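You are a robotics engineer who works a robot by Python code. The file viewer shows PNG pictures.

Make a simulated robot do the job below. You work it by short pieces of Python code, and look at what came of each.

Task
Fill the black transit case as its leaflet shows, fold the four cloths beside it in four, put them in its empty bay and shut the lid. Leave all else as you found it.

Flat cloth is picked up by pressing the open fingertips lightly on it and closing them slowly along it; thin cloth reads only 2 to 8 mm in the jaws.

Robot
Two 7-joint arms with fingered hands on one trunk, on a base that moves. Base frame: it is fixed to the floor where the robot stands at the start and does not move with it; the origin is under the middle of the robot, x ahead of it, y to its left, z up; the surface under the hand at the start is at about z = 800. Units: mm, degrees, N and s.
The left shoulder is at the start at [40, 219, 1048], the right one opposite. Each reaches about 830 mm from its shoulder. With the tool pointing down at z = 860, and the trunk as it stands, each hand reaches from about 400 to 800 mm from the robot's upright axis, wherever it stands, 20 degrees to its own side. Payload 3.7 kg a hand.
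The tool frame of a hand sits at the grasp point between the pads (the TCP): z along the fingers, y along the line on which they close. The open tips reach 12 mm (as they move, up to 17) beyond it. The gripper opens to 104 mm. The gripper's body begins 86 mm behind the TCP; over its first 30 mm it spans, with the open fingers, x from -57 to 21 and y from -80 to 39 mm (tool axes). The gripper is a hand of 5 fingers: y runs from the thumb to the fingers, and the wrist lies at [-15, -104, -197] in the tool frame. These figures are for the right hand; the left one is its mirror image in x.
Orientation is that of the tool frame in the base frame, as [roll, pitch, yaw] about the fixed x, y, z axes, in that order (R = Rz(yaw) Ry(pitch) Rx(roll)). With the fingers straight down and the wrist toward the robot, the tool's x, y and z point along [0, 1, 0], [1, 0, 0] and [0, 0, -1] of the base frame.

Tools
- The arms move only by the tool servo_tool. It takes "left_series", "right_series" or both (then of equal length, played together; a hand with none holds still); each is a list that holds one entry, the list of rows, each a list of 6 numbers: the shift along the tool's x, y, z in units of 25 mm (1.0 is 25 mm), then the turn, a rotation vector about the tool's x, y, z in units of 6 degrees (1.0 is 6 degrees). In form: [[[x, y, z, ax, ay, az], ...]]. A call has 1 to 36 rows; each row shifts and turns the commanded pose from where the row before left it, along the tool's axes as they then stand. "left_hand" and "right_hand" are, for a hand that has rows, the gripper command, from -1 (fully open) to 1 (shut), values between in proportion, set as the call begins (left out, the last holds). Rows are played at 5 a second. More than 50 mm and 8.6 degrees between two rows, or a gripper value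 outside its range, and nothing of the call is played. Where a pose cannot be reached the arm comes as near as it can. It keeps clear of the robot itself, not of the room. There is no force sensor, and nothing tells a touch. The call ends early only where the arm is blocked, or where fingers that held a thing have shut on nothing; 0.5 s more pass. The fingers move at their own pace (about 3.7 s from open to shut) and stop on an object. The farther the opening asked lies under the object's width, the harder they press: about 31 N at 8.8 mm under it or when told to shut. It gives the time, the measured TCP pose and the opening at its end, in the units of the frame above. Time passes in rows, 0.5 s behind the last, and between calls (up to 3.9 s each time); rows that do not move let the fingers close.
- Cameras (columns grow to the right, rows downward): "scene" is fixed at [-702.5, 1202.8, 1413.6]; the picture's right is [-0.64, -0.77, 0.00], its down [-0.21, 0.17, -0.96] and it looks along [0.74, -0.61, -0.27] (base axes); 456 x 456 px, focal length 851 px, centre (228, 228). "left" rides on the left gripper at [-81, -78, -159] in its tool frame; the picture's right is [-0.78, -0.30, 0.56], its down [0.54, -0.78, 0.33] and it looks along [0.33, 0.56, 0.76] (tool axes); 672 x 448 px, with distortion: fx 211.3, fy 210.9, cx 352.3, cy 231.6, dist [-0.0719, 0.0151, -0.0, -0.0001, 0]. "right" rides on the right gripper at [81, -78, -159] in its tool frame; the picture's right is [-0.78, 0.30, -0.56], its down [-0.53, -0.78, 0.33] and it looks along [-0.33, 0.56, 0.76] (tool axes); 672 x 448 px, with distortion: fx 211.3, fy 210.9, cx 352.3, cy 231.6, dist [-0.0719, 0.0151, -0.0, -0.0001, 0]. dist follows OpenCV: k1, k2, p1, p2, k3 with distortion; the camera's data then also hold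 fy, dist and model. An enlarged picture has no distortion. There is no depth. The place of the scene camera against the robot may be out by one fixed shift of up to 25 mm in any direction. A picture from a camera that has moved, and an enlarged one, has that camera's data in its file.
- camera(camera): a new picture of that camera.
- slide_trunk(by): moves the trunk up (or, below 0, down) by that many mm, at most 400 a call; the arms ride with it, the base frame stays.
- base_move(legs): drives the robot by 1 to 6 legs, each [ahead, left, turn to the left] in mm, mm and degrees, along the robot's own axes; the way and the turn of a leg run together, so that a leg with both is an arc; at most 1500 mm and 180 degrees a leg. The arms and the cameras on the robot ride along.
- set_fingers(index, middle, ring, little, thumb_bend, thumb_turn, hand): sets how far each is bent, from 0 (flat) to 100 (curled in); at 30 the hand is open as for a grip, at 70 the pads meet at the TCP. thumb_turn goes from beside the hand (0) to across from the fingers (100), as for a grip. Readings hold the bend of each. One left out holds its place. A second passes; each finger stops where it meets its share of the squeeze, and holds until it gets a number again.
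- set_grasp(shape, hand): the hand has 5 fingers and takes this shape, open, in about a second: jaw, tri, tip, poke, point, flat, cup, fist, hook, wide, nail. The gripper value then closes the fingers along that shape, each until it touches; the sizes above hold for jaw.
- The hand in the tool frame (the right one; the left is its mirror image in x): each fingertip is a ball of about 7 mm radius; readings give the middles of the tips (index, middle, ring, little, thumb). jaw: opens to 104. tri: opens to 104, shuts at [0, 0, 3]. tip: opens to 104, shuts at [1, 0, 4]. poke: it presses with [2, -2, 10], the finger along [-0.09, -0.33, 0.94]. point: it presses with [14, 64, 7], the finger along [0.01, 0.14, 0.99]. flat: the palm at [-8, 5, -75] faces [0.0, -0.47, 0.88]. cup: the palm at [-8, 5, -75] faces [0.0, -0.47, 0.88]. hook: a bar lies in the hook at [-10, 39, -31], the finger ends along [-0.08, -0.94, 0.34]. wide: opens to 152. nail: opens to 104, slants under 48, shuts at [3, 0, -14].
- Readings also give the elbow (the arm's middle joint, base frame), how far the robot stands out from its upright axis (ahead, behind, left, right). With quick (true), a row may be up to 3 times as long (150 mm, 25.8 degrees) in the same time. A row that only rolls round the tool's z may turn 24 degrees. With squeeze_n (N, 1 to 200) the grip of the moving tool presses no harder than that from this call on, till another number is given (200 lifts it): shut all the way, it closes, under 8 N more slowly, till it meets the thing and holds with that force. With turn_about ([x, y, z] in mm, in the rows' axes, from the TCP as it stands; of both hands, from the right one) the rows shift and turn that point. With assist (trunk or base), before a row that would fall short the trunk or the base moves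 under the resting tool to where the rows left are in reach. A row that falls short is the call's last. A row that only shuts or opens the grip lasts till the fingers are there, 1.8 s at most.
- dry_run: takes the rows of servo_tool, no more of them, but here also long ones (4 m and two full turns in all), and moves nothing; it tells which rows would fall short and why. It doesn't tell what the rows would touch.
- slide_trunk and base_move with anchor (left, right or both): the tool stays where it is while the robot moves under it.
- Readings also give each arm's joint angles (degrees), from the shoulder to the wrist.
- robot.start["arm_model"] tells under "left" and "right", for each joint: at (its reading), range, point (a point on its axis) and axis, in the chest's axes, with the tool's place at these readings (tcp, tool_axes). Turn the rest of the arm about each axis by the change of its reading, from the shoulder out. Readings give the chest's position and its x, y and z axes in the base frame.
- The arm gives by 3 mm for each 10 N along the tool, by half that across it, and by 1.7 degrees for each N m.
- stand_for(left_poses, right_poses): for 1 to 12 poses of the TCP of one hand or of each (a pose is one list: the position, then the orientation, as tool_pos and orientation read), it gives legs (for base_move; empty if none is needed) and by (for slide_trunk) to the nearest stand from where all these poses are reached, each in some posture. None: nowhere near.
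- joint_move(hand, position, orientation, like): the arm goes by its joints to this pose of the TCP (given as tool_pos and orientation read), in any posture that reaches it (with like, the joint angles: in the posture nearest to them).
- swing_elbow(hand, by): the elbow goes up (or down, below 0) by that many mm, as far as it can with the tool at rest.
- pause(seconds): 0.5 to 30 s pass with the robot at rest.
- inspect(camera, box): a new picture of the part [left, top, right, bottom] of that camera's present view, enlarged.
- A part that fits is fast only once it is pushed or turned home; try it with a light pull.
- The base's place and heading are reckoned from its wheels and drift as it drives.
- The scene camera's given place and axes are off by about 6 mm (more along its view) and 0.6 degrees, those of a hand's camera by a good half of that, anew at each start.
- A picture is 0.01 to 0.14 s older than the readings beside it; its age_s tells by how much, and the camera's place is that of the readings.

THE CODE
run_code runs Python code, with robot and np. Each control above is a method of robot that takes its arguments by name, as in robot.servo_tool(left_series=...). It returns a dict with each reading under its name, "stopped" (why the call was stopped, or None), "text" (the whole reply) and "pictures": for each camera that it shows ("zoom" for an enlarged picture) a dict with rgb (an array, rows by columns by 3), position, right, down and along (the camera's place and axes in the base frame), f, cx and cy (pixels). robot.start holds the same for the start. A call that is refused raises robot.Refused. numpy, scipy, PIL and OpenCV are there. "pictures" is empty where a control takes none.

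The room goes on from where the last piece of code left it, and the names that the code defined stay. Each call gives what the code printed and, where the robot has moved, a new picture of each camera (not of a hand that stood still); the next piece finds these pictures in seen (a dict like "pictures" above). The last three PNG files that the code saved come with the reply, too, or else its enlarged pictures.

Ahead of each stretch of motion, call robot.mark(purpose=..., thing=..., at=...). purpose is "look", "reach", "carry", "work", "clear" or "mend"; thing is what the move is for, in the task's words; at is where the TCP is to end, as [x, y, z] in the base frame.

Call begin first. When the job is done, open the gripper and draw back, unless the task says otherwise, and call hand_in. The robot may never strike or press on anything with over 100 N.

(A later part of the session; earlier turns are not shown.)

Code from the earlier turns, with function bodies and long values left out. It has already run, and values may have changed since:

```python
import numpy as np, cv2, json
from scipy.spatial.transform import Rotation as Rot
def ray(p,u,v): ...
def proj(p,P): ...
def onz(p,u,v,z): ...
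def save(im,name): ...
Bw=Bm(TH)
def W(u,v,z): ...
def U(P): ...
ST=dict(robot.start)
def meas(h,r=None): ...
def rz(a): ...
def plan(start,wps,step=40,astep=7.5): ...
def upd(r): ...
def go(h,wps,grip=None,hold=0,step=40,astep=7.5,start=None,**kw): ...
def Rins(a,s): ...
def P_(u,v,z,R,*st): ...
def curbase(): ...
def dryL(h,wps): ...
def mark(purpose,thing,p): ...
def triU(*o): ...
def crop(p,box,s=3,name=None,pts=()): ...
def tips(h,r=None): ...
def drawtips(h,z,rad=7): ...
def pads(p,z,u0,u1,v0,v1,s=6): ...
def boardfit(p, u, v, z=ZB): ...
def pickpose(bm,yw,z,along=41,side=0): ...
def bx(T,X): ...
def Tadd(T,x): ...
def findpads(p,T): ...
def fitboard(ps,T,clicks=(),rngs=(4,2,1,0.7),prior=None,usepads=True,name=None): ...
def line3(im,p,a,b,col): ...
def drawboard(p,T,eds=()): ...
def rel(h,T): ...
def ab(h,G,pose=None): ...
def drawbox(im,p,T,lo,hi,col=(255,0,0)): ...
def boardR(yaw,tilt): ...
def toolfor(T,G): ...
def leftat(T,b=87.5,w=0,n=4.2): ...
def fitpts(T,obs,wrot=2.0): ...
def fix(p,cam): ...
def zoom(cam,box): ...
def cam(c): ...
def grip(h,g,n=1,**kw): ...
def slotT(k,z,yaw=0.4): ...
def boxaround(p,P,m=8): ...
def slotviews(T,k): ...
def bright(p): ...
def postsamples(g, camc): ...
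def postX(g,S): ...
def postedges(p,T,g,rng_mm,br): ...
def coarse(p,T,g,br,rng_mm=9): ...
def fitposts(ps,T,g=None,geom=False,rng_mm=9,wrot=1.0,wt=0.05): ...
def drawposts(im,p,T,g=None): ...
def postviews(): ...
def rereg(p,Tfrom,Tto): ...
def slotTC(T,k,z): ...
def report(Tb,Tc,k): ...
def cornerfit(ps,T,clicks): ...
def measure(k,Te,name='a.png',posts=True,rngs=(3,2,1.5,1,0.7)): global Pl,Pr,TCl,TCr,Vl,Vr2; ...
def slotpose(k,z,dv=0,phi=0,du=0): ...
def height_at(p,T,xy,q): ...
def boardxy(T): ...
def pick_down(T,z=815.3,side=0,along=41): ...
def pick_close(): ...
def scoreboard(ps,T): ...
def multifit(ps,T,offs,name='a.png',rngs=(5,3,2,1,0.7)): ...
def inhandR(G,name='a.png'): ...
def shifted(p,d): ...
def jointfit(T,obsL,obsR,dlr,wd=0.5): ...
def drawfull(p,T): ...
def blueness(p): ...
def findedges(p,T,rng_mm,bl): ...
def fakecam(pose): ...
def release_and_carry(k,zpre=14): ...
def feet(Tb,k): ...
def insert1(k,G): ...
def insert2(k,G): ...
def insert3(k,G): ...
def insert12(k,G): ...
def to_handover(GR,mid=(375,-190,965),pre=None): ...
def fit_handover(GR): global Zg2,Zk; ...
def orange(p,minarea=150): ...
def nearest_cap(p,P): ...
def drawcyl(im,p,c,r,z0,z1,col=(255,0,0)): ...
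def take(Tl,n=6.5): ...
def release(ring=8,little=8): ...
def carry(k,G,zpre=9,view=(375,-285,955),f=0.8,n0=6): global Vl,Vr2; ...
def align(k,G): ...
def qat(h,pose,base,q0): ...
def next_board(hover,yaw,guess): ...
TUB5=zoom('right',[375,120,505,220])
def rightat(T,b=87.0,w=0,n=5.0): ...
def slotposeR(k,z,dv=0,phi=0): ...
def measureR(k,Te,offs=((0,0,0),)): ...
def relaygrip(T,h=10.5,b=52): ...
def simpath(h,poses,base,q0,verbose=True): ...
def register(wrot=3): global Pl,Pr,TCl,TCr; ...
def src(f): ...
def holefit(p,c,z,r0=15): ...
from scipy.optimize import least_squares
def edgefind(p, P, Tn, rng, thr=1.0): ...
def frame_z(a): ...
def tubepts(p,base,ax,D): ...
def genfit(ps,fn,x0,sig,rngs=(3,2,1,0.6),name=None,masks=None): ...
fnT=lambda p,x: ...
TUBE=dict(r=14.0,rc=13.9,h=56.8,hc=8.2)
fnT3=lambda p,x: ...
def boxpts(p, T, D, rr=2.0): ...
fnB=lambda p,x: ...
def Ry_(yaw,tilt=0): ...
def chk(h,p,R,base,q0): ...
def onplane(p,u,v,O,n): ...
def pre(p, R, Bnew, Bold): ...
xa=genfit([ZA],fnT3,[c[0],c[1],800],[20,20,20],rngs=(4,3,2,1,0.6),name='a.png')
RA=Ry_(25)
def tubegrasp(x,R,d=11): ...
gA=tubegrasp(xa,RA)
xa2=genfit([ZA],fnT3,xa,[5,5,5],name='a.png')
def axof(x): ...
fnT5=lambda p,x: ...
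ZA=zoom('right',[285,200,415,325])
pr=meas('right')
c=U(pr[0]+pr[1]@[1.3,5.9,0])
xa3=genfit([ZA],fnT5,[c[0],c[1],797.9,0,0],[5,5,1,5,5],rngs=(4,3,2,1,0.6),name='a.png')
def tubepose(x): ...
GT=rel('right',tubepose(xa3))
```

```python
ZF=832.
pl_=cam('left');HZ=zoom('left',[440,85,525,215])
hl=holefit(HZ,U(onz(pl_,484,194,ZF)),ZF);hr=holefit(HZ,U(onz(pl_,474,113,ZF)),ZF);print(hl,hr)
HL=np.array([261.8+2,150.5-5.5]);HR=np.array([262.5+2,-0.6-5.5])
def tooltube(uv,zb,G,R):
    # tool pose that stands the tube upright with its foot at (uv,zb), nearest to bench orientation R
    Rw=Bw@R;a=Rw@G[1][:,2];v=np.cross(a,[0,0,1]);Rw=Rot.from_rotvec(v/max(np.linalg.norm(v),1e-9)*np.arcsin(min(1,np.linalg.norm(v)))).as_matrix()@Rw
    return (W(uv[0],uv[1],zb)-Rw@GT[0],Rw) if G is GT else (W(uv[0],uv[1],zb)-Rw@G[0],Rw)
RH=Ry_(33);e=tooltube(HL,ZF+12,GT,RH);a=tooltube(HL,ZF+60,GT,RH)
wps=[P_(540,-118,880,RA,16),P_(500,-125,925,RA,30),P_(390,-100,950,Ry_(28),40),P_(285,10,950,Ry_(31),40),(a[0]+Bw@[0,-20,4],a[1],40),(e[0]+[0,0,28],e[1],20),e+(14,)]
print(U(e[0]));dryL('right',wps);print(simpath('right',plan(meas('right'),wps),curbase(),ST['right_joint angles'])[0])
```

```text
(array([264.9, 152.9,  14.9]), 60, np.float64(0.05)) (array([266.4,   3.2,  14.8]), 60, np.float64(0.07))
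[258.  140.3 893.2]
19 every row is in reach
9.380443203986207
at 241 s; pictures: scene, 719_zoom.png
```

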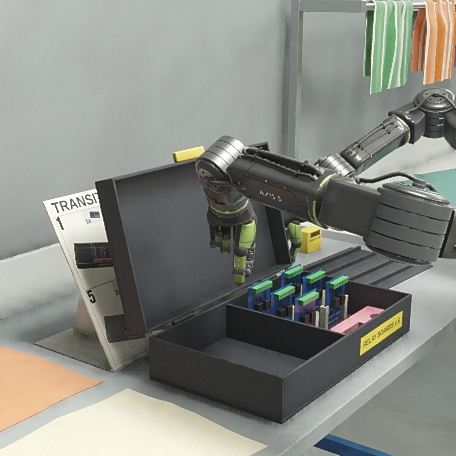

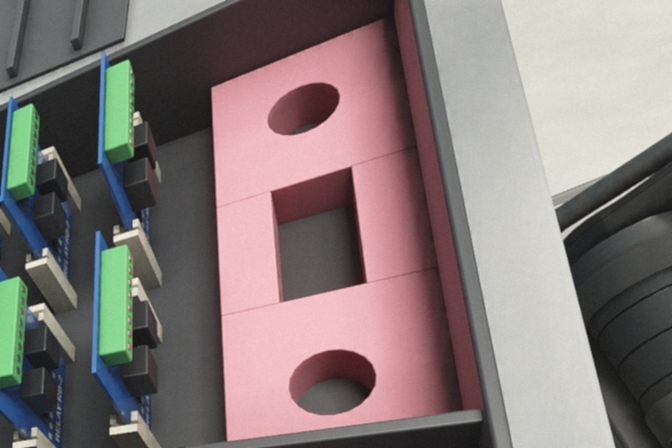

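```python
HL=np.array([264,148.])
e=tooltube(HL,ZF+10,GT,RH);a=tooltube(HL,ZF+60,GT,RH)
wps=[P_(540,-118,880,RA,16),P_(500,-125,925,RA,30),P_(385,-100,953,Ry_(28),40),P_(275,5,953,Ry_(31),40),(a[0]+Bw@[0,-20,6],a[1],40),(e[0]+[0,0,28],e[1],20),e+(14,)]
mark('carry','dry gel tube',U(e[0]))
go('right',wps);print(ST['right_finger_gap'],ST['right_fingertips'])
def tviews(uv,m=30):
    T=ab('right',GT);b=U(T[0]);pts=[W(uv[0]+i,uv[1]+j,ZF) for i in (-m,m) for j in (-m,m)]+[W(b[0]+i,b[1]+j,b[2]+62) for i in (-18,18) for j in (-18,18)]
    return [zoom(c,boxaround(cam(c),pts,2)) for c in ('right','left')]
Vs=tviews(HL);save(np.hstack([v['rgb'] for v in Vs]),'a.png')
```

```text
right uvz [258.6 142.5 889.8] eul [178.7  -0.2 123. ] gap 22.8 q [106.1, -12.6, -92.9, 104.0, 65.4, -85.2, 100.4] elbow [ 338.4 -172.1 1131. ] t 245.7
  err [ 0.4 -0.9 -1.4] 0.0
22.8 [[6.5, 24.1, 5.7], [-12.9, 19.8, 7.5], [-25.0, -6.6, -55.5], [-36.2, -8.3, -61.6], [0.0, -13.1, 3.8]]
at 246 s; pictures: scene, right, a.png
```

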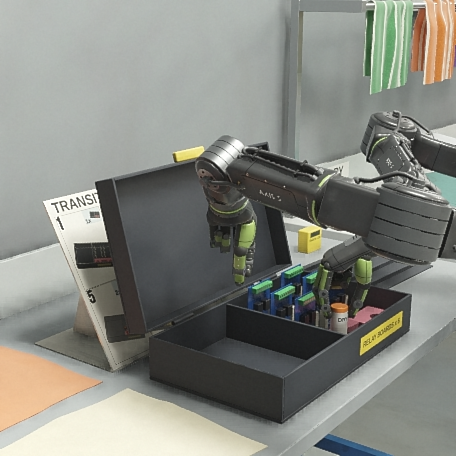

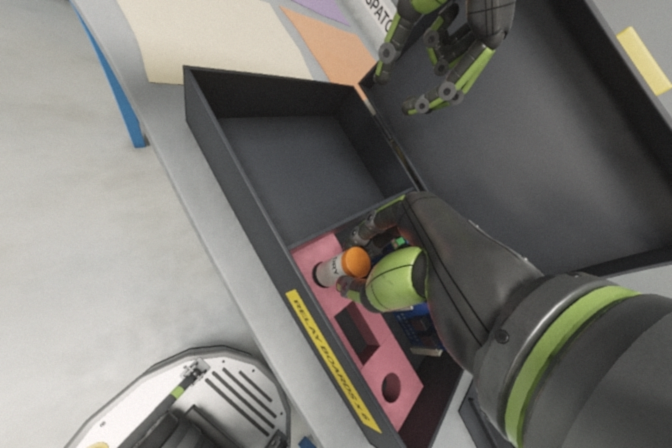

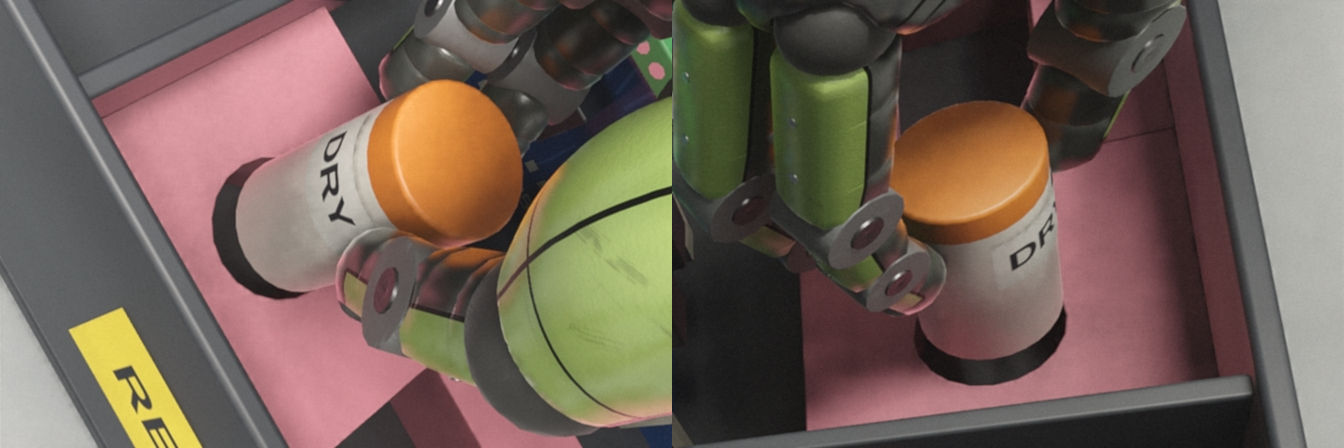

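```python
def ispink(p,q):
    im=p['rgb'];H,Wd=im.shape[:2];q=np.clip(np.round(q).astype(int),0,[Wd-1,H-1]);c=im[q[:,1],q[:,0]].astype(float);return (c[:,0]>1.25*c[:,1])&(c[:,2]>c[:,1]*0.98)&(c[:,0]>75)
def circ(c,z,r=15.05,n=60):
    a=np.linspace(0,2*np.pi,n,endpoint=False);return np.array([W(c[0]+r*np.cos(t),c[1]+r*np.sin(t),z) for t in a]),np.array([Bw@[-np.sin(t),np.cos(t),0] for t in a])
def holeonly(p,c,z,name=None,tube=None):
    def mask(P,q):
        C=P.mean(0);m=ispink(p,proj(p,C+(P-C)*1.22))
        if tube is not None:
            hull=cv2.convexHull(np.round(proj(p,np.vstack([circ(tube[:2],tube[2],15)[0],circ(tube[:2],tube[2]+57,15)[0]]))).astype(np.int32))
            m&=np.array([cv2.pointPolygonTest(hull,(float(a),float(b)),False)<0 for a,b in q])
        return m
    return genfit([p],lambda p,x:circ(x,z),c,[10,10],rngs=(4,3,2,1,0.6),masks=[mask],name=name)
def shifted(p,d): q=dict(p);q['position']=p['position']+Bw@np.array(d,float);return q
def tubemeasure(uv,zr,zl,name='a.png'):
    global GT,Vs
    Vs=tviews(uv);T=ab('right',GT);b=U(T[0])
    xr=genfit([Vs[0]],fnT5,list(b)+[0,0],[5,5,1,5,5],rngs=(3,2,1,0.6))
    hr_=holeonly(Vs[0],uv,zr,tube=xr);hl_=holeonly(Vs[1],uv+OFFL,zl,tube=xr+np.r_[OFFL,zl-zr,0,0],name='b.png')
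    V1=shifted(Vs[1],list(hr_-hl_)+[zr-zl])
    x=genfit([Vs[0],V1],fnT5,xr,[5,5,5,5,5],rngs=(3,2,1,0.6),name=name)
    print('foot - hole',(x[:2]-hr_).round(1),'height',round(x[2]-zr,1),'tilt',x[3:].round(1))
    GT=rel('right',tubepose(x));print('in hand',GT[0]);return hr_,x
# foam plane height in each camera from the two holes
Fr=zoom('right',[295,240,425,420]);pr_=cam('right')
for z in (829,832,835): print(z,holeonly(Fr,U(onz(pr_,391,387,z))[:2],z),holeonly(Vs[0],HL,z))
OFFL=np.array([1.,3.])
```

```text
n [46] med 0.19 x [268.1  -6.6]
n [31] med 0.06 x [265.9 148.2]
829 [268.1  -6.6] [265.9 148.2]
n [51] med 0.01 x [266.4  -4. ]
n [31] med 0.05 x [264.5 148.3]
832 [266.4  -4. ] [264.5 148.3]
n [50] med 0.03 x [264.8  -1.6]
n [32] med 0.07 x [263.1 148.5]
835 [264.8  -1.6] [263.1 148.5]
at 246 s; pictures: 728_zoom.png
```

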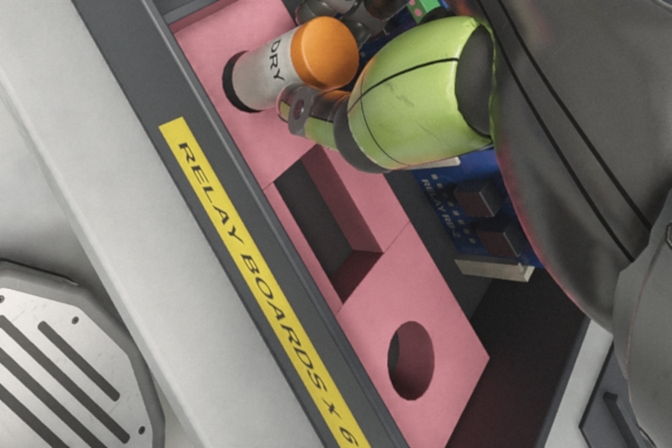

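```python
hh,x=tubemeasure(HL,833,830)
```

```text
n [54] med 0.05 x [263.7 147.6 840.9   1.2  -0.9]
n [25] med 0.04 x [264.  148.4]
n [26] med 0.06 x [264.8 151.9]
n [44, 39] med 0.07 x [263.2 147.6 841.9   1.2  -0.9]
foot - hole [-0.8 -0.7] height 8.9 tilt [ 1.2 -0.9]
in hand [ 1.7  5.6 48. ]
at 246 s; pictures: b.png, a.png
```

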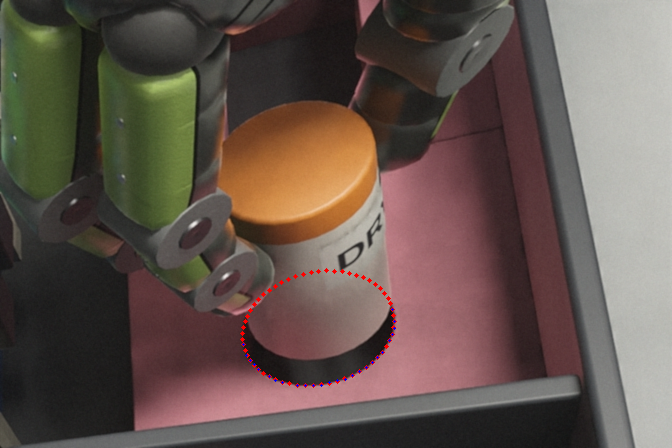

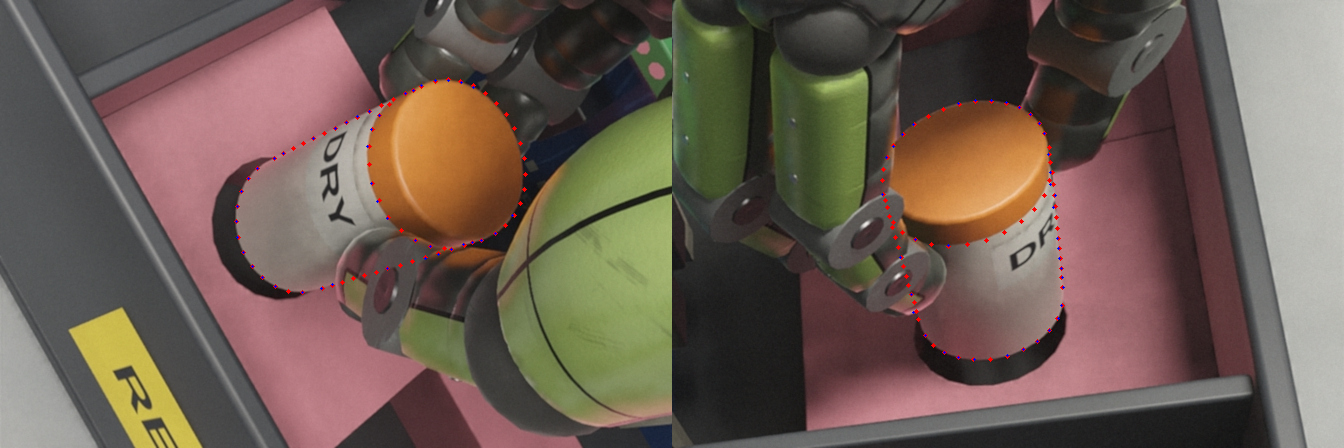

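```python
ZR=833.
mark('work','dry gel tube',U(tooltube(hh,ZR-28,GT,RH)[0]))
go('right',[tooltube(hh,ZR+3,GT,RH)+(3.5,),tooltube(hh,ZR-10,GT,RH)+(3.5,)],astep=2)
print(ST['right_fingertips'])
Vs=tviews(hh);b=U(ab('right',GT)[0]);xr=genfit([Vs[0]],fnT5,list(b)+[0,0],[5,5,3,5,5],rngs=(3,2,1,0.6),name='b.png');print(b)
save(np.hstack([v['rgb'] for v in Vs]),'a.png')
```

```text
right uvz [258.2 143.5 871. ] eul [178.3   1.2 123.1] gap 22.8 q [100.0, -13.9, -92.7, 103.6, 59.9, -89.6, 99.1] elbow [ 342.4 -164.5 1100.1] t 248.0
  err [-0.2 -0.5  0.2] 0.2
[[6.5, 24.1, 5.7], [-12.9, 19.8, 7.5], [-25.0, -6.6, -55.5], [-36.2, -8.3, -61.6], [0.0, -13.1, 3.8]]
n [44] med 0.06 x [263.8 147.9 822.4   0.1  -0. ]
[263.7 147.9 823.1]
at 248 s; pictures: scene, right, b.png, a.png
```

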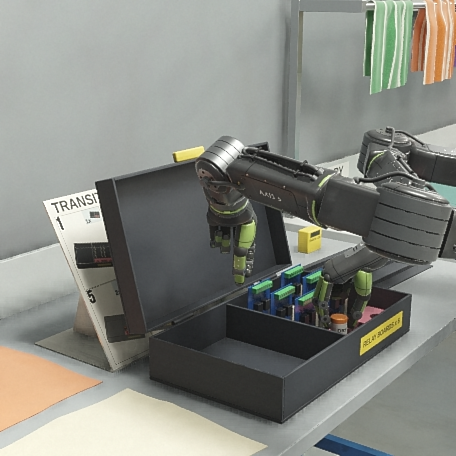

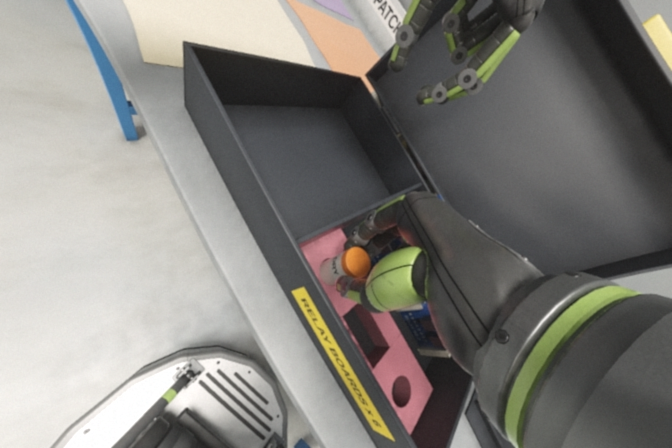

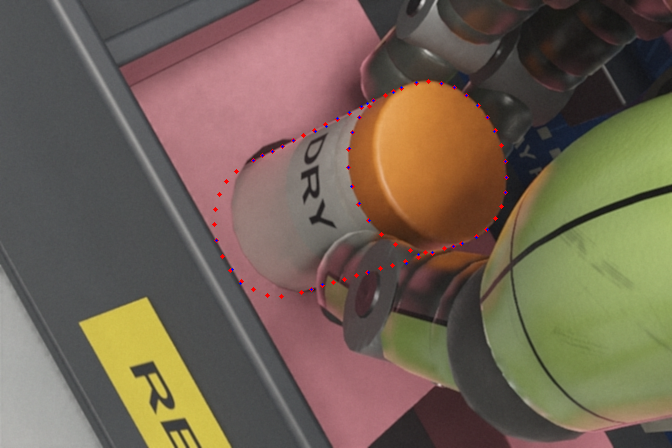

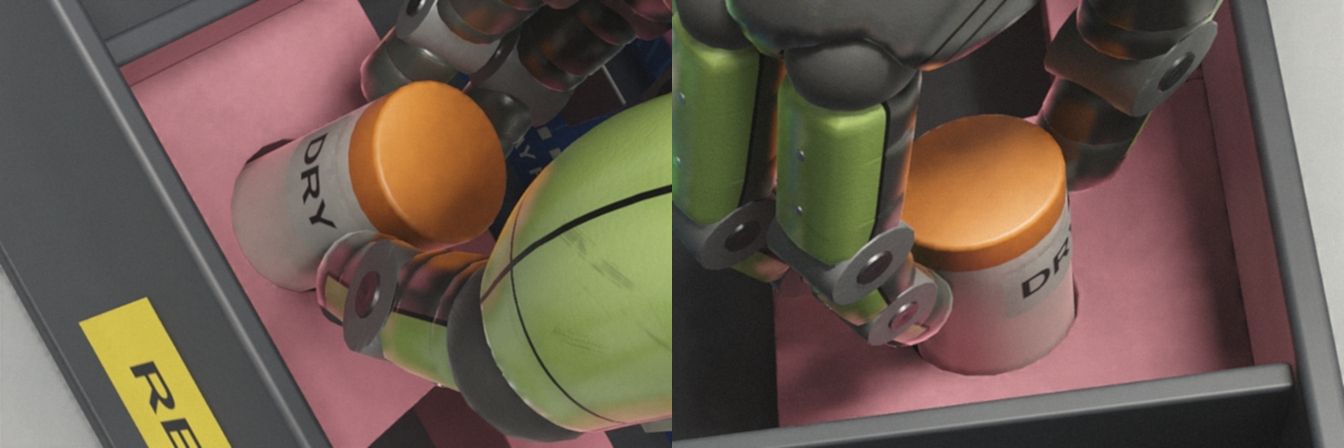

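```python
go('right',[tooltube(hh,ZR-22,GT,RH)+(6,),tooltube(hh,ZR-29,GT,RH)+(3.5,)],astep=2)
print(ST['right_fingertips'])
Vs=tviews(hh);b=U(ab('right',GT)[0]);xr=genfit([Vs[0]],fnT5,list(b)+[0,0],[5,5,3,5,5],rngs=(3,2,1,0.6),name='b.png');print(b)
```

```text
right uvz [258.6 144.2 854.9] eul [178.    1.2 123.1] gap 22.7 q [94.8, -14.0, -93.0, 103.5, 55.0, -91.5, 98.3] elbow [ 344.8 -163.4 1075. ] t 249.4
  err [0.2 0.3 3.1] 0.2
[[6.5, 24.1, 5.7], [-11.7, 20.0, 6.6], [-25.0, -6.6, -55.5], [-36.2, -8.3, -61.6], [0.0, -13.1, 3.8]]
n [40] med 0.07 x [267.1 148.6 806.3  -1.7  -0.1]
[264.3 148.8 807.1]
at 249 s; pictures: scene, right, b.png
```

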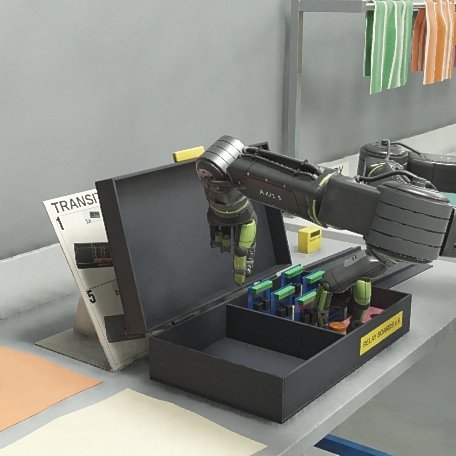

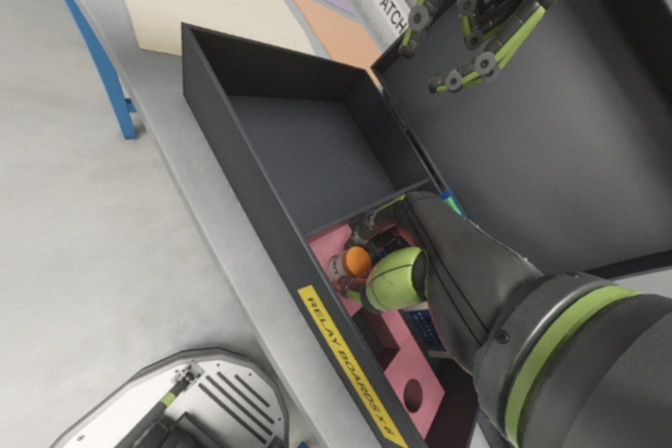

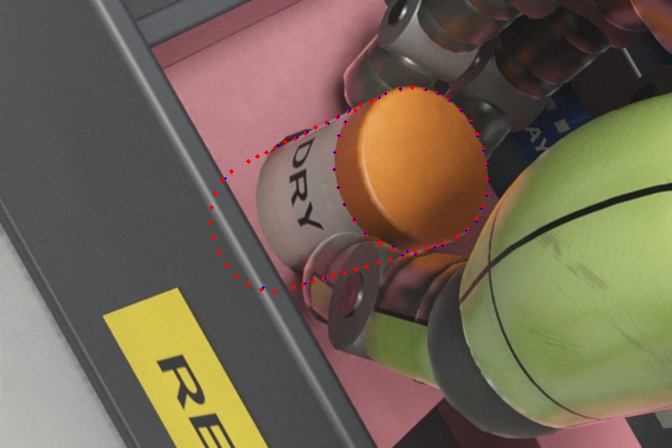

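```python
print([U(onz(TUB5,*q,802)).round(0) for q in [(415,195),(425,310),(148,42),(215,45)]])
pr=meas('right');b=curbase()
for y in (50,55,60,65): print(y,chk('right',(705,-69,848),Ry_(y),b,ST['right_joint angles']),chk('right',(705,-69,890),Ry_(y),b,ST['right_joint angles']))
RB=Ry_(58)
wps=[(pr[0]+[0,0,30],pr[1],12),P_(262,125,935,RH,28),P_(290,10,950,Ry_(36),42),P_(400,-110,950,Ry_(44),42),P_(570,-150,940,Ry_(54),42),P_(675,-112,915,RB,32)]
dryL('right',wps+[P_(705,-69,885,RB),P_(705,-69,848,RB)])
```

```text
[array([706.,  76., 802.]), array([715., -10., 802.]), array([524., -15., 802.]), array([557.,  28., 802.])]
50 (np.float64(29.0), array([ 89.,  12., -86.,  31.,  99., -56., -21.])) (np.float64(28.0), array([ 92.,  12., -84.,  30.,  98., -60., -21.]))
55 (np.float64(22.0), array([ 88.,  10., -84.,  24., 103., -58., -32.])) (np.float64(21.0), array([ 92.,   9., -82.,  23., 101., -63., -31.]))
60 (-1, array([ 89.,   2., -83.,   8., 109., -63., -48.])) (-1, array([ 93.,   2., -82.,   8., 107., -67., -46.]))
65 (-1, array([ 88.,   5., -78.,  13., 106., -65., -50.])) (-1, array([ 92.,   8., -86.,  20., 112., -66., -45.]))
23 every row is in reach
at 249 s; pictures: scene
```

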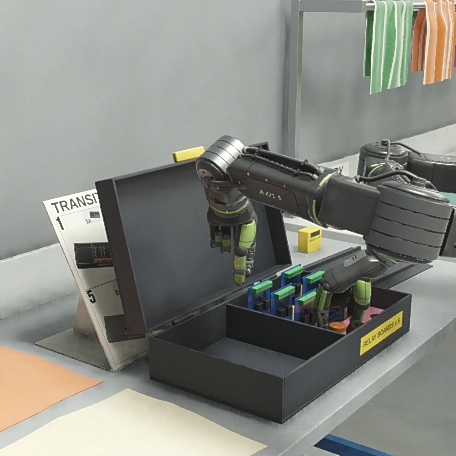

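```python
RB=Ry_(55,-3)
mark('clear','dry gel tube',(262,125,935))
upd(robot.set_fingers(hand='right',index=50,middle=51,thumb_bend=56));print(ST['right_finger_gap'],ST['right_fingertips'])
pr=meas('right')
if ST['right_finger_gap']>38:
    mark('reach','dry gel tube',(705,-69,848))
    wps=[(pr[0]+[0,0,30],pr[1],12),P_(262,125,935,RH,28),P_(290,10,950,Ry_(36),42),P_(400,-110,950,Ry_(44),42),P_(570,-150,940,Ry_(52,-2),42),P_(680,-108,905,RB,30)]
    go('right',wps)
    pr_=cam('right')
    ZB=zoom('right',boxaround(pr_,[W(705+a,-69+b,z) for a in (-25,25) for b in (-25,25) for z in (795,865)],4))
    c=U(onz(ZB,*nearest_cap(ZB,(705,-69,855)),854));print(c)
    xb=genfit([ZB],fnT3,[c[0],c[1],799],[20,20,20],rngs=(4,3,2,1,0.6),name='a.png')
```

```text
45.5 [[5.9, 31.9, 4.3], [-11.7, 30.8, 4.9], [-25.0, -6.6, -55.5], [-36.2, -8.3, -61.6], [-2.8, -27.9, 2.0]]
right uvz [ 675.  -109.2  908.7] eul [176.8   0.3 145. ] gap 44.7 q [90.5, 27.5, -78.6, 55.1, 94.2, -60.8, -16.7] elbow [ 385.4 -384.7 1053.9] t 255.9
  err [-5.  -1.2  3.7] 0.4
[703.  -72.3 854. ]
n [49] med 0.08 x [706.6 -71.1 797.4]
at 256 s; pictures: scene, right, a.png
```

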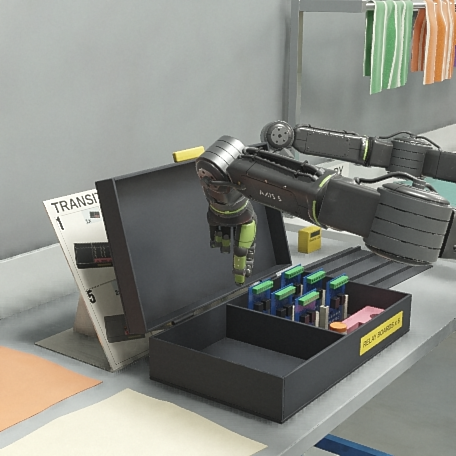

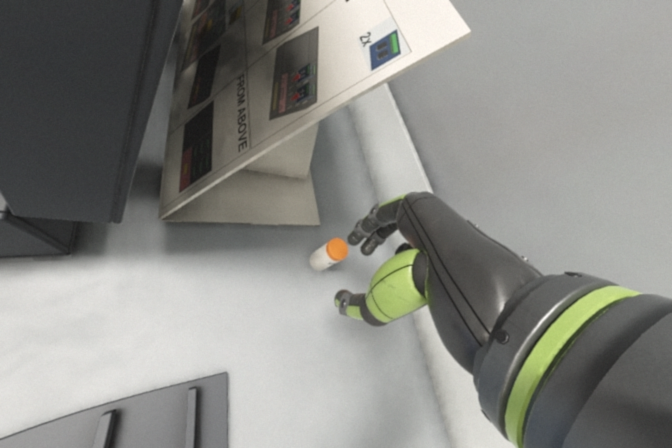

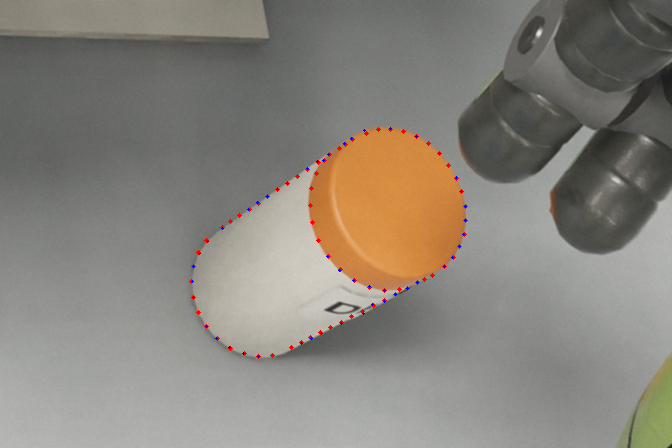

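```python
r=robot.camera(camera='right');print(r['text'][:1500]);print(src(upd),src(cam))
pr_=cam('right');print(U(pr_['position']))
print('leaflet corner bottom',U(onz(pr_,162,220,800)))
o,d=ray(pr_,470,32);print('leaflet top corner',[U(o+d*t).round(0) for t in (140,160,180)])
for q in [(122,220),(150,110),(183,0)]:
    o,d=ray(pr_,*q);oo,dd=U(o),U(d);t=(-50-oo[1])/dd[1];print('lid back edge',(oo+dd*t).round(0))
```

```text
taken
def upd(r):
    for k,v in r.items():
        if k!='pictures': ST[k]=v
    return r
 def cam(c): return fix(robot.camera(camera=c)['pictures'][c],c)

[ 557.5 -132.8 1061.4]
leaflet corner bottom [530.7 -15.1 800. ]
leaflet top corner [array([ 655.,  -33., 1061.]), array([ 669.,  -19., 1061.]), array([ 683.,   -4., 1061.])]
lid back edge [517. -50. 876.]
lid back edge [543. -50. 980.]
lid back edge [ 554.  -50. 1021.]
at 256 s; pictures: none, as the robot has not moved
```

```python
top=xb[2]+TUBE['h'];gB=np.array([xb[0]-0.6,xb[1],top-7])-RB[:,1]*4.0*np.array([1,1,0])
go('right',[P_(gB[0]-4,gB[1]-5,gB[2]+30,RB,22),P_(*gB,RB,11)])
print(ST['right_fingertips'])
ZB=zoom('right',[285,200,415,325]);xb2=genfit([ZB],fnT3,xb,[5,5,5],name='a.png')
print('tube top in tool',rel('right',(W(xb2[0],xb2[1],xb2[2]+TUBE['h']),np.eye(3)))[0])
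```

```text
right uvz [703.8 -74.9 846.5] eul [176.9   0.3 145. ] gap 44.7 q [85.3, 15.6, -76.5, 35.8, 94.4, -56.5, -27.3] elbow [ 390.2 -319.8 1026.9] t 257.6
  err [ 0.1 -0.5 -0.7] 0.3
[[6.0, 33.0, 4.5], [-10.4, 30.9, 3.9], [-25.0, -6.6, -55.5], [-36.2, -8.3, -61.6], [-3.1, -26.1, 2.5]]
n [47] med 0.14 x [705.7 -71.  797. ]
tube top in tool [ 0.7  4.6 -7.1]
at 258 s; pictures: scene, right, a.png
```

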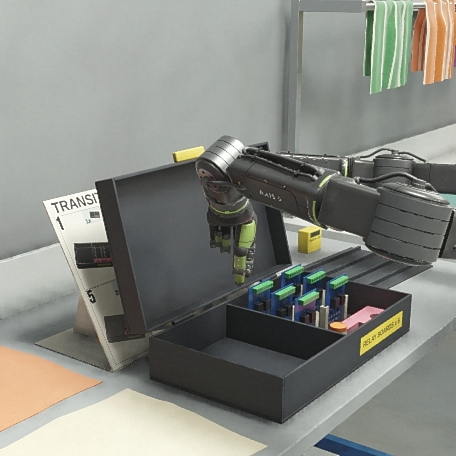

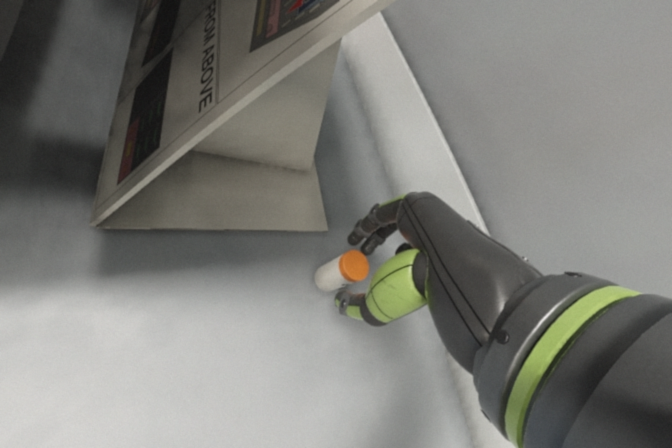

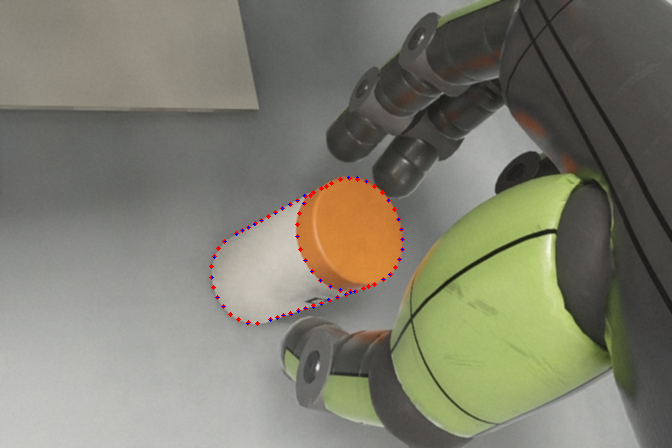

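```python
upd(robot.set_fingers(hand='right',index=66,middle=66,thumb_bend=67,thumb_turn=100));print(ST['right_finger_gap'],ST['right_bend'],ST['right_fingertips'])
t=np.array(ST['right_fingertips'])[[0,1,4],:2];s=least_squares(lambda x:np.linalg.norm(t-x[:2],axis=1)-x[2],[0,5,20]).x;print(s)
pr=meas('right');c=U(pr[0]+pr[1]@[s[0],s[1],5])
ZB=zoom('right',[285,200,415,325]);xb3=genfit([ZB],fnT5,[c[0],c[1],797.5,0,0],[5,5,1,5,5],rngs=(4,3,2,1,0.6),name='a.png')
GT=rel('right',tubepose(xb3));print(GT[0],GT[1][:,2])
```

```text
24.8 [55.0, 61.0, 95.0, 96.0, 65.0, 100.0] [[6.7, 23.7, 5.7], [-11.3, 17.7, 4.8], [-25.0, -6.6, -55.5], [-36.2, -8.3, -61.6], [-0.4, -15.1, 3.4]]
[ 3.2  4.3 19.7]
n [51] med 0.01 x [706.3 -67.6 797.9  -1.    0.7]
[ 2.5  4.8 49. ] [ 0.   0.1 -1. ]
at 259 s; pictures: scene, right, a.png
```

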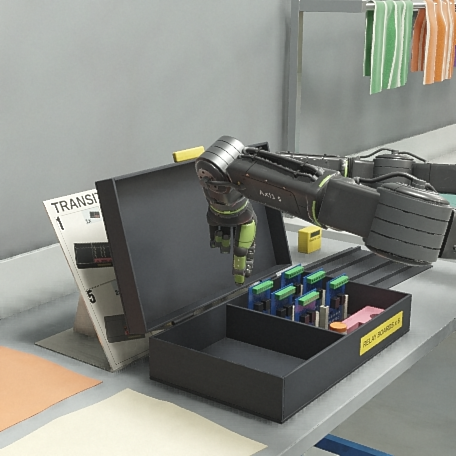

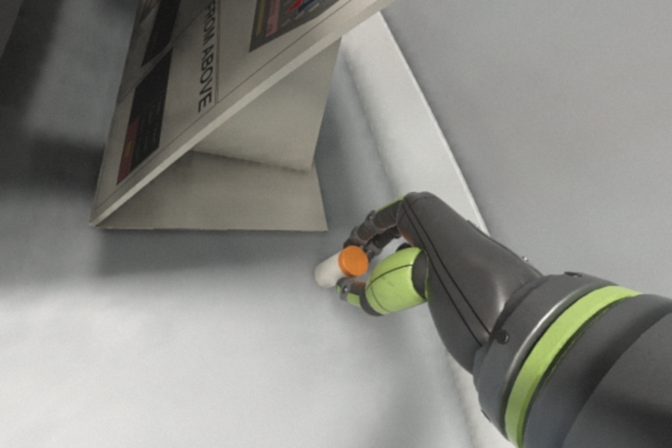

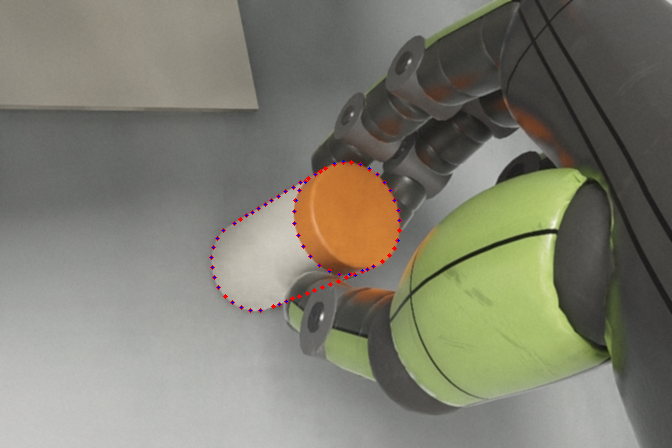

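```python
HR=np.array([265.9,-3.2]);RH=Ry_(45,-3)
e=tooltube(HR,ZR+9,GT,RH);a=tooltube(HR,ZR+60,GT,RH)
mark('carry','dry gel tube',U(e[0]))
w1=[P_(701,-80,862,RB,9),P_(670,-125,885,RB,24)]
w2=[P_(570,-150,915,Ry_(52,-3),38),P_(380,-105,950,Ry_(47,-3),42),(a[0]+Bw@[12,-18,6],a[1],38),(e[0]+[0,0,28],e[1],20),e+(14,)]
dryL('right',w1+w2)
go('right',w1);print(ST['right_finger_gap'],ST['right_fingertips'])
ZB=zoom('right',[285,200,415,325]);b=U(ab('right',GT)[0]);x=genfit([ZB],fnT5,list(b)+[0,0],[5,5,1,5,5],rngs=(4,3,2,1,0.6),name='a.png')
GT=rel('right',tubepose(x));print(GT[0],GT[1][:,2])
```

```text
21 every row is in reach
right uvz [ 669.6 -124.7  885.2] eul [177.1  -0.2 144.9] gap 23.9 q [88.7, 30.9, -80.3, 59.0, 95.1, -58.5, -16.5] elbow [ 381.5 -403.4 1043.8] t 260.5
  err [-0.4  0.3  0.2] 0.2
23.9 [[6.7, 23.7, 5.7], [-11.9, 17.3, 6.9], [-25.0, -6.6, -55.5], [-36.2, -8.3, -61.6], [-1.9, -13.4, 3.2]]
n [52] med 0.02 x [ 672.1 -117.   836.3   -0.5   -0. ]
[ 2.2  5.3 49.2] [ 0.  0. -1.]
at 260 s; pictures: scene, right, a.png
```

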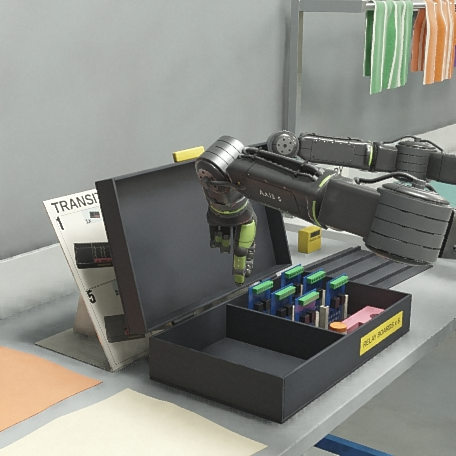

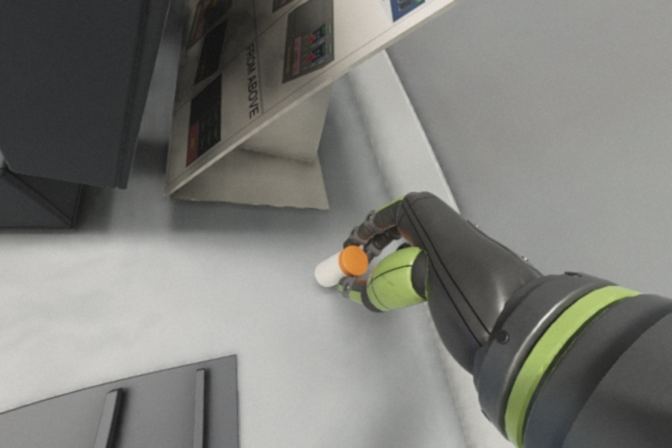

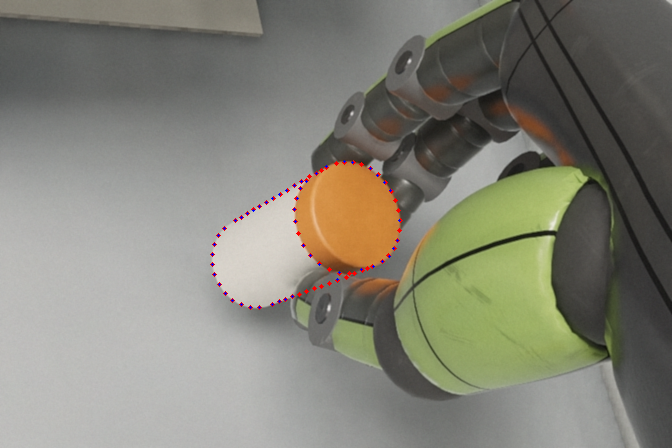

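```python
e=tooltube(HR,ZR+10,GT,RH);a=tooltube(HR,ZR+60,GT,RH)
w2=[P_(570,-152,915,Ry_(52,-3),38),P_(380,-108,950,Ry_(47,-3),42),(a[0]+Bw@[12,-18,6],a[1],38),(e[0]+[0,0,28],e[1],20),e+(14,)]
go('right',w2);print(ST['right_finger_gap'],ST['right_fingertips'])
OFFL=np.array([1.,4.5])
hh,x=tubemeasure(HR,833,830)
```

```text
right uvz [262.4  -9.9 892.4] eul [177.4  -0.6 134.8] gap 23.9 q [102.2, 16.3, -89.7, 138.4, 60.7, -84.6, 94.3] elbow [ 384.  -324.5 1112.8] t 264.3
  err [-0.1  0.5  0.5] 0.2
23.9 [[7.3, 24.8, 5.7], [-11.9, 17.3, 6.9], [-25.0, -6.6, -55.5], [-36.2, -8.3, -61.6], [-1.9, -13.4, 3.2]]
n [49] med 0.04 x [265.5  -2.3 844.1  -0.   -0.1]
n [27] med 0.03 x [263.9  -3.2]
n [27] med 0.0 x [266.4   1.1]
n [46, 46] med 0.05 x [265.2  -2.3 844.6   0.1  -0.1]
foot - hole [1.3 0.9] height 11.6 tilt [ 0.1 -0.1]
in hand [ 2.9  5.1 48.1]
at 264 s; pictures: scene, right, b.png, a.png
```

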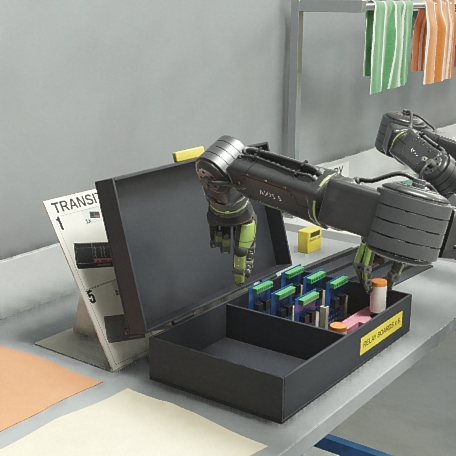

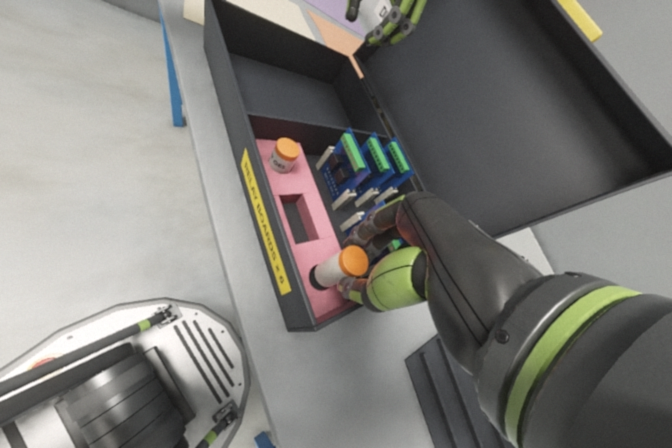

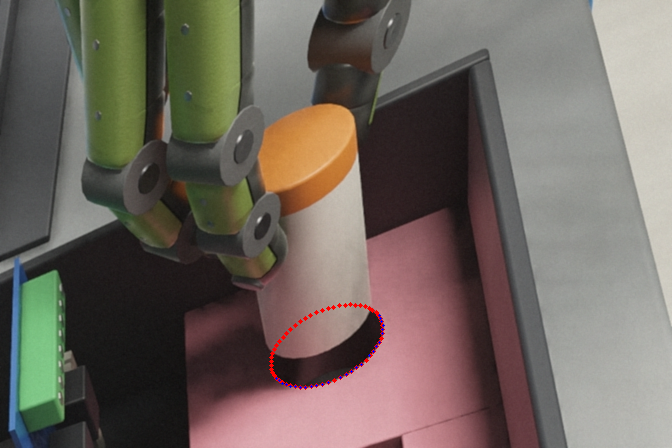

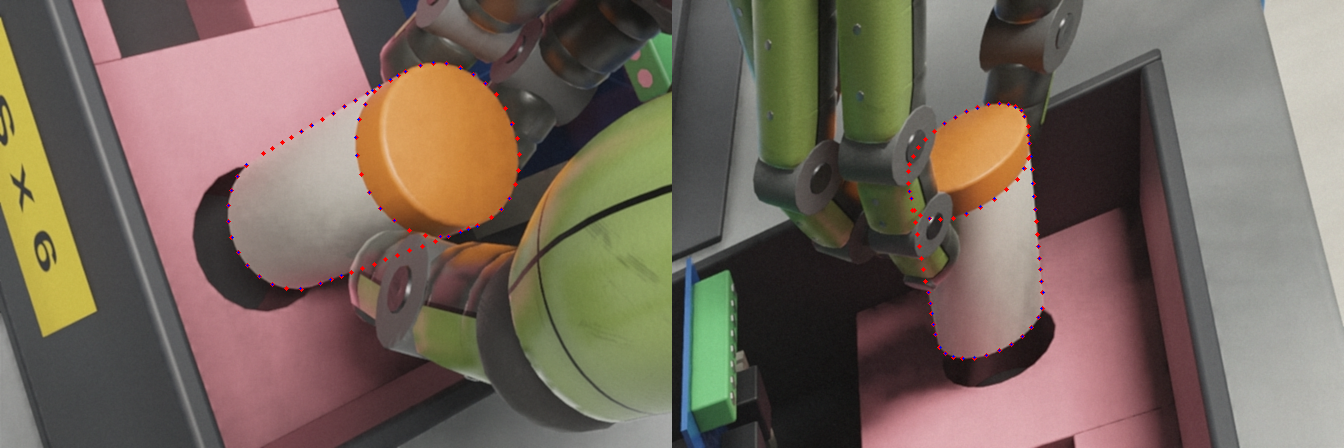

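```python
dryL('right',[tooltube(hh,ZR-28,GT,RH)])
mark('work','dry gel tube',U(tooltube(hh,ZR-28,GT,RH)[0]))
go('right',[tooltube(hh,ZR+3,GT,RH)+(4.5,),tooltube(hh,ZR-10,GT,RH)+(3.5,)],astep=2)
print(ST['right_fingertips'])
Vs=tviews(hh);b=U(ab('right',GT)[0]);xr=genfit([Vs[0]],fnT5,list(b)+[0,0],[5,5,3,5,5],rngs=(3,2,1,0.6));print(b)
save(np.hstack([v['rgb'] for v in Vs]),'a.png')
```

```text
1 every row is in reach
right uvz [261.7 -10.4 871.1] eul [177.5  -0.6 135.3] gap 23.9 q [99.6, 16.1, -92.9, 139.0, 56.1, -84.2, 95.1] elbow [ 386.3 -323.1 1099. ] t 265.8
  err [0.6 0.3 0.3] 0.3
[[7.3, 24.8, 5.7], [-11.9, 17.3, 6.9], [-25.0, -6.6, -55.5], [-36.2, -8.3, -61.6], [-1.9, -13.4, 3.2]]
n [50] med 0.11 x [267.8  -2.6 821.9  -2.7  -0.6]
[264.3  -2.9 823.3]
at 266 s; pictures: scene, right, a.png
```

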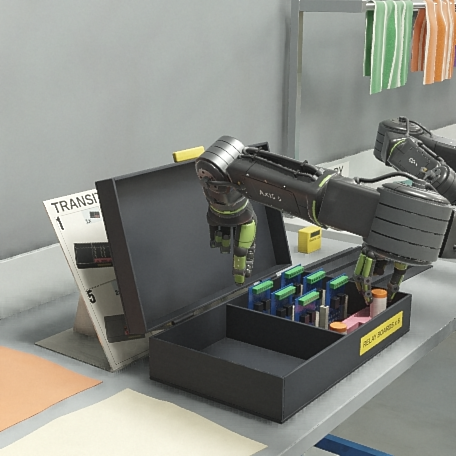

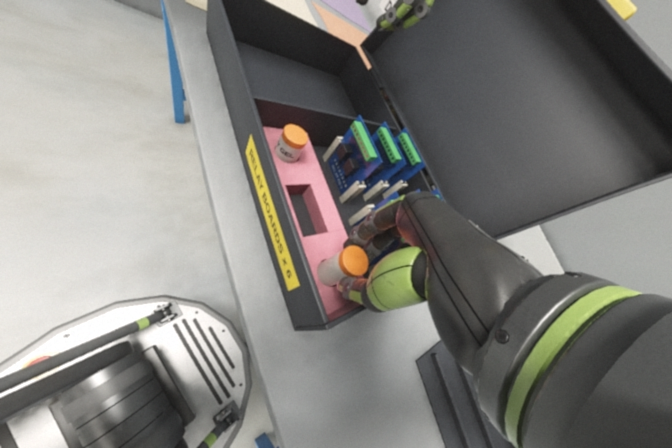

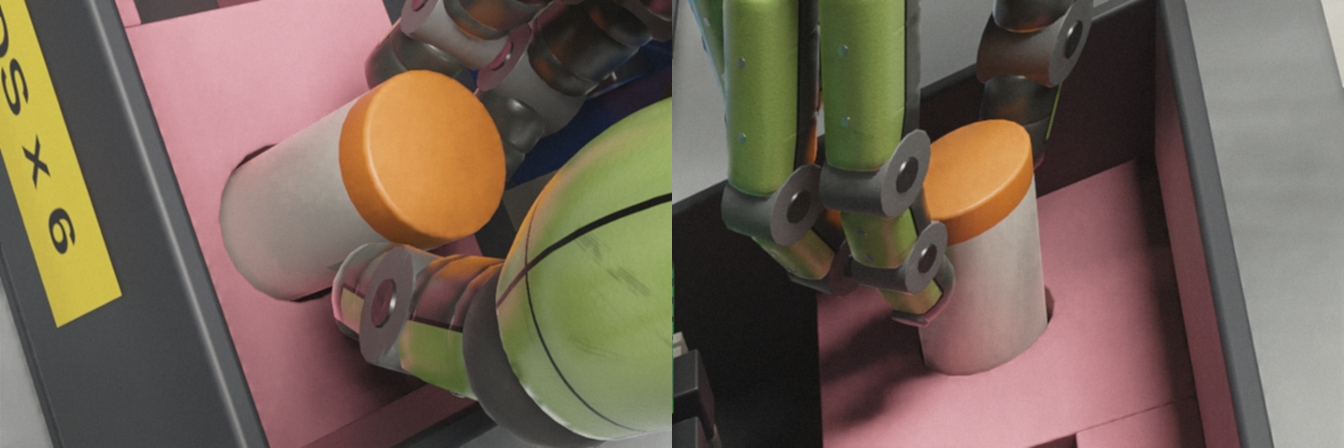

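```python
go('right',[tooltube(hh,ZR-21,GT,RH)+(6,),tooltube(hh,ZR-27.5,GT,RH)+(3.5,)],astep=2)
pr=meas('right');b=U(ab('right',GT)[0]);print(b)
if b[2]<ZR-24:
    mark('clear','dry gel tube',(265,-14,925))
    upd(robot.set_fingers(hand='right',index=49,middle=51,thumb_bend=60));print(ST['right_finger_gap'],ST['right_fingertips'])
    pr=meas('right')
    wps=[(pr[0]+[0,0,30],pr[1],12),P_(268,-18,920,RH,24),P_(340,-130,945,Ry_(32),42),P_(500,-300,935,Ry_(12),44),P_(600,-372,905,Ry_(0),36)]
    dryL('right',wps)
```

```text
right uvz [260.7 -10.4 855.2] eul [176.9  -0.5 134.8] gap 23.8 q [98.7, 15.2, -96.0, 139.5, 52.3, -84.1, 97.5] elbow [ 387.6 -318.3 1091.1] t 266.9
  err [-0.4  0.3  1.9] 0.6
[263.8  -2.6 807.5]
39.5 [[6.4, 34.7, 3.2], [-10.7, 32.3, 4.3], [-25.0, -6.6, -55.5], [-36.2, -8.3, -61.6], [-2.4, -19.9, 2.6]]
19 every row is in reach
at 268 s; pictures: scene, right
```

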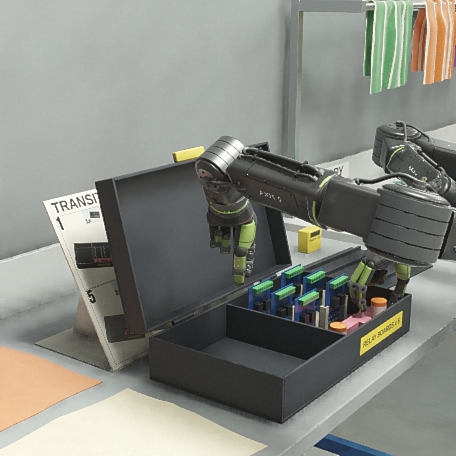

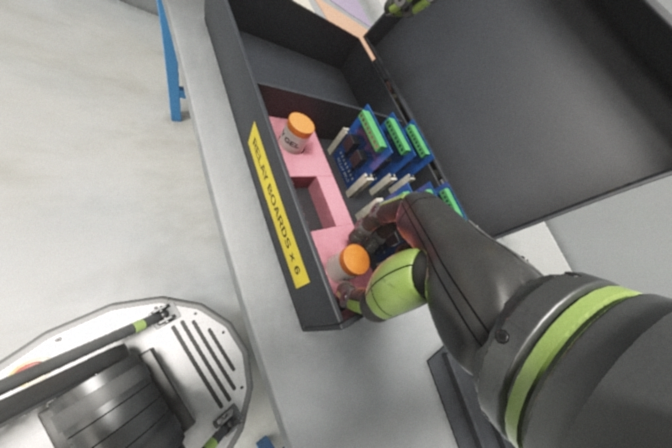

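```python
mark('reach','shock logger',(636,-385,848))
wps[-1]=P_(612,-380,895,Ry_(-1),32)
go('right',wps,grip=0.0)
pr_=cam('right')
ZL=zoom('right',boxaround(pr_,[W(636+a,-385+b,z) for a in (-22,22) for b in (-40,40) for z in (795,860)],4))
LD=(30.0,60.4,54.3)
fnB4=lambda p,x: boxpts(p,(W(*x[:3]),Bw@rz(x[3])),LD)
xl=genfit([ZL],fnB4,[636.5,-386,798,-2],[20,20,2,5],rngs=(8,5,3,2,1,0.6),name='a.png')
```

```text
right uvz [ 613.6 -380.4  894.3] eul [-179.9    0.1   89.2] gap 52.4 q [96.0, 67.1, -89.7, 94.9, 67.2, -68.5, 45.6] elbow [ 275.3 -570.4 1062.9] t 272.8
  err [ 1.6 -0.4 -0.7] 0.2
n [45] med 0.04 x [ 632.2 -387.6  796.7   -1.4]
at 273 s; pictures: scene, right, a.png
```

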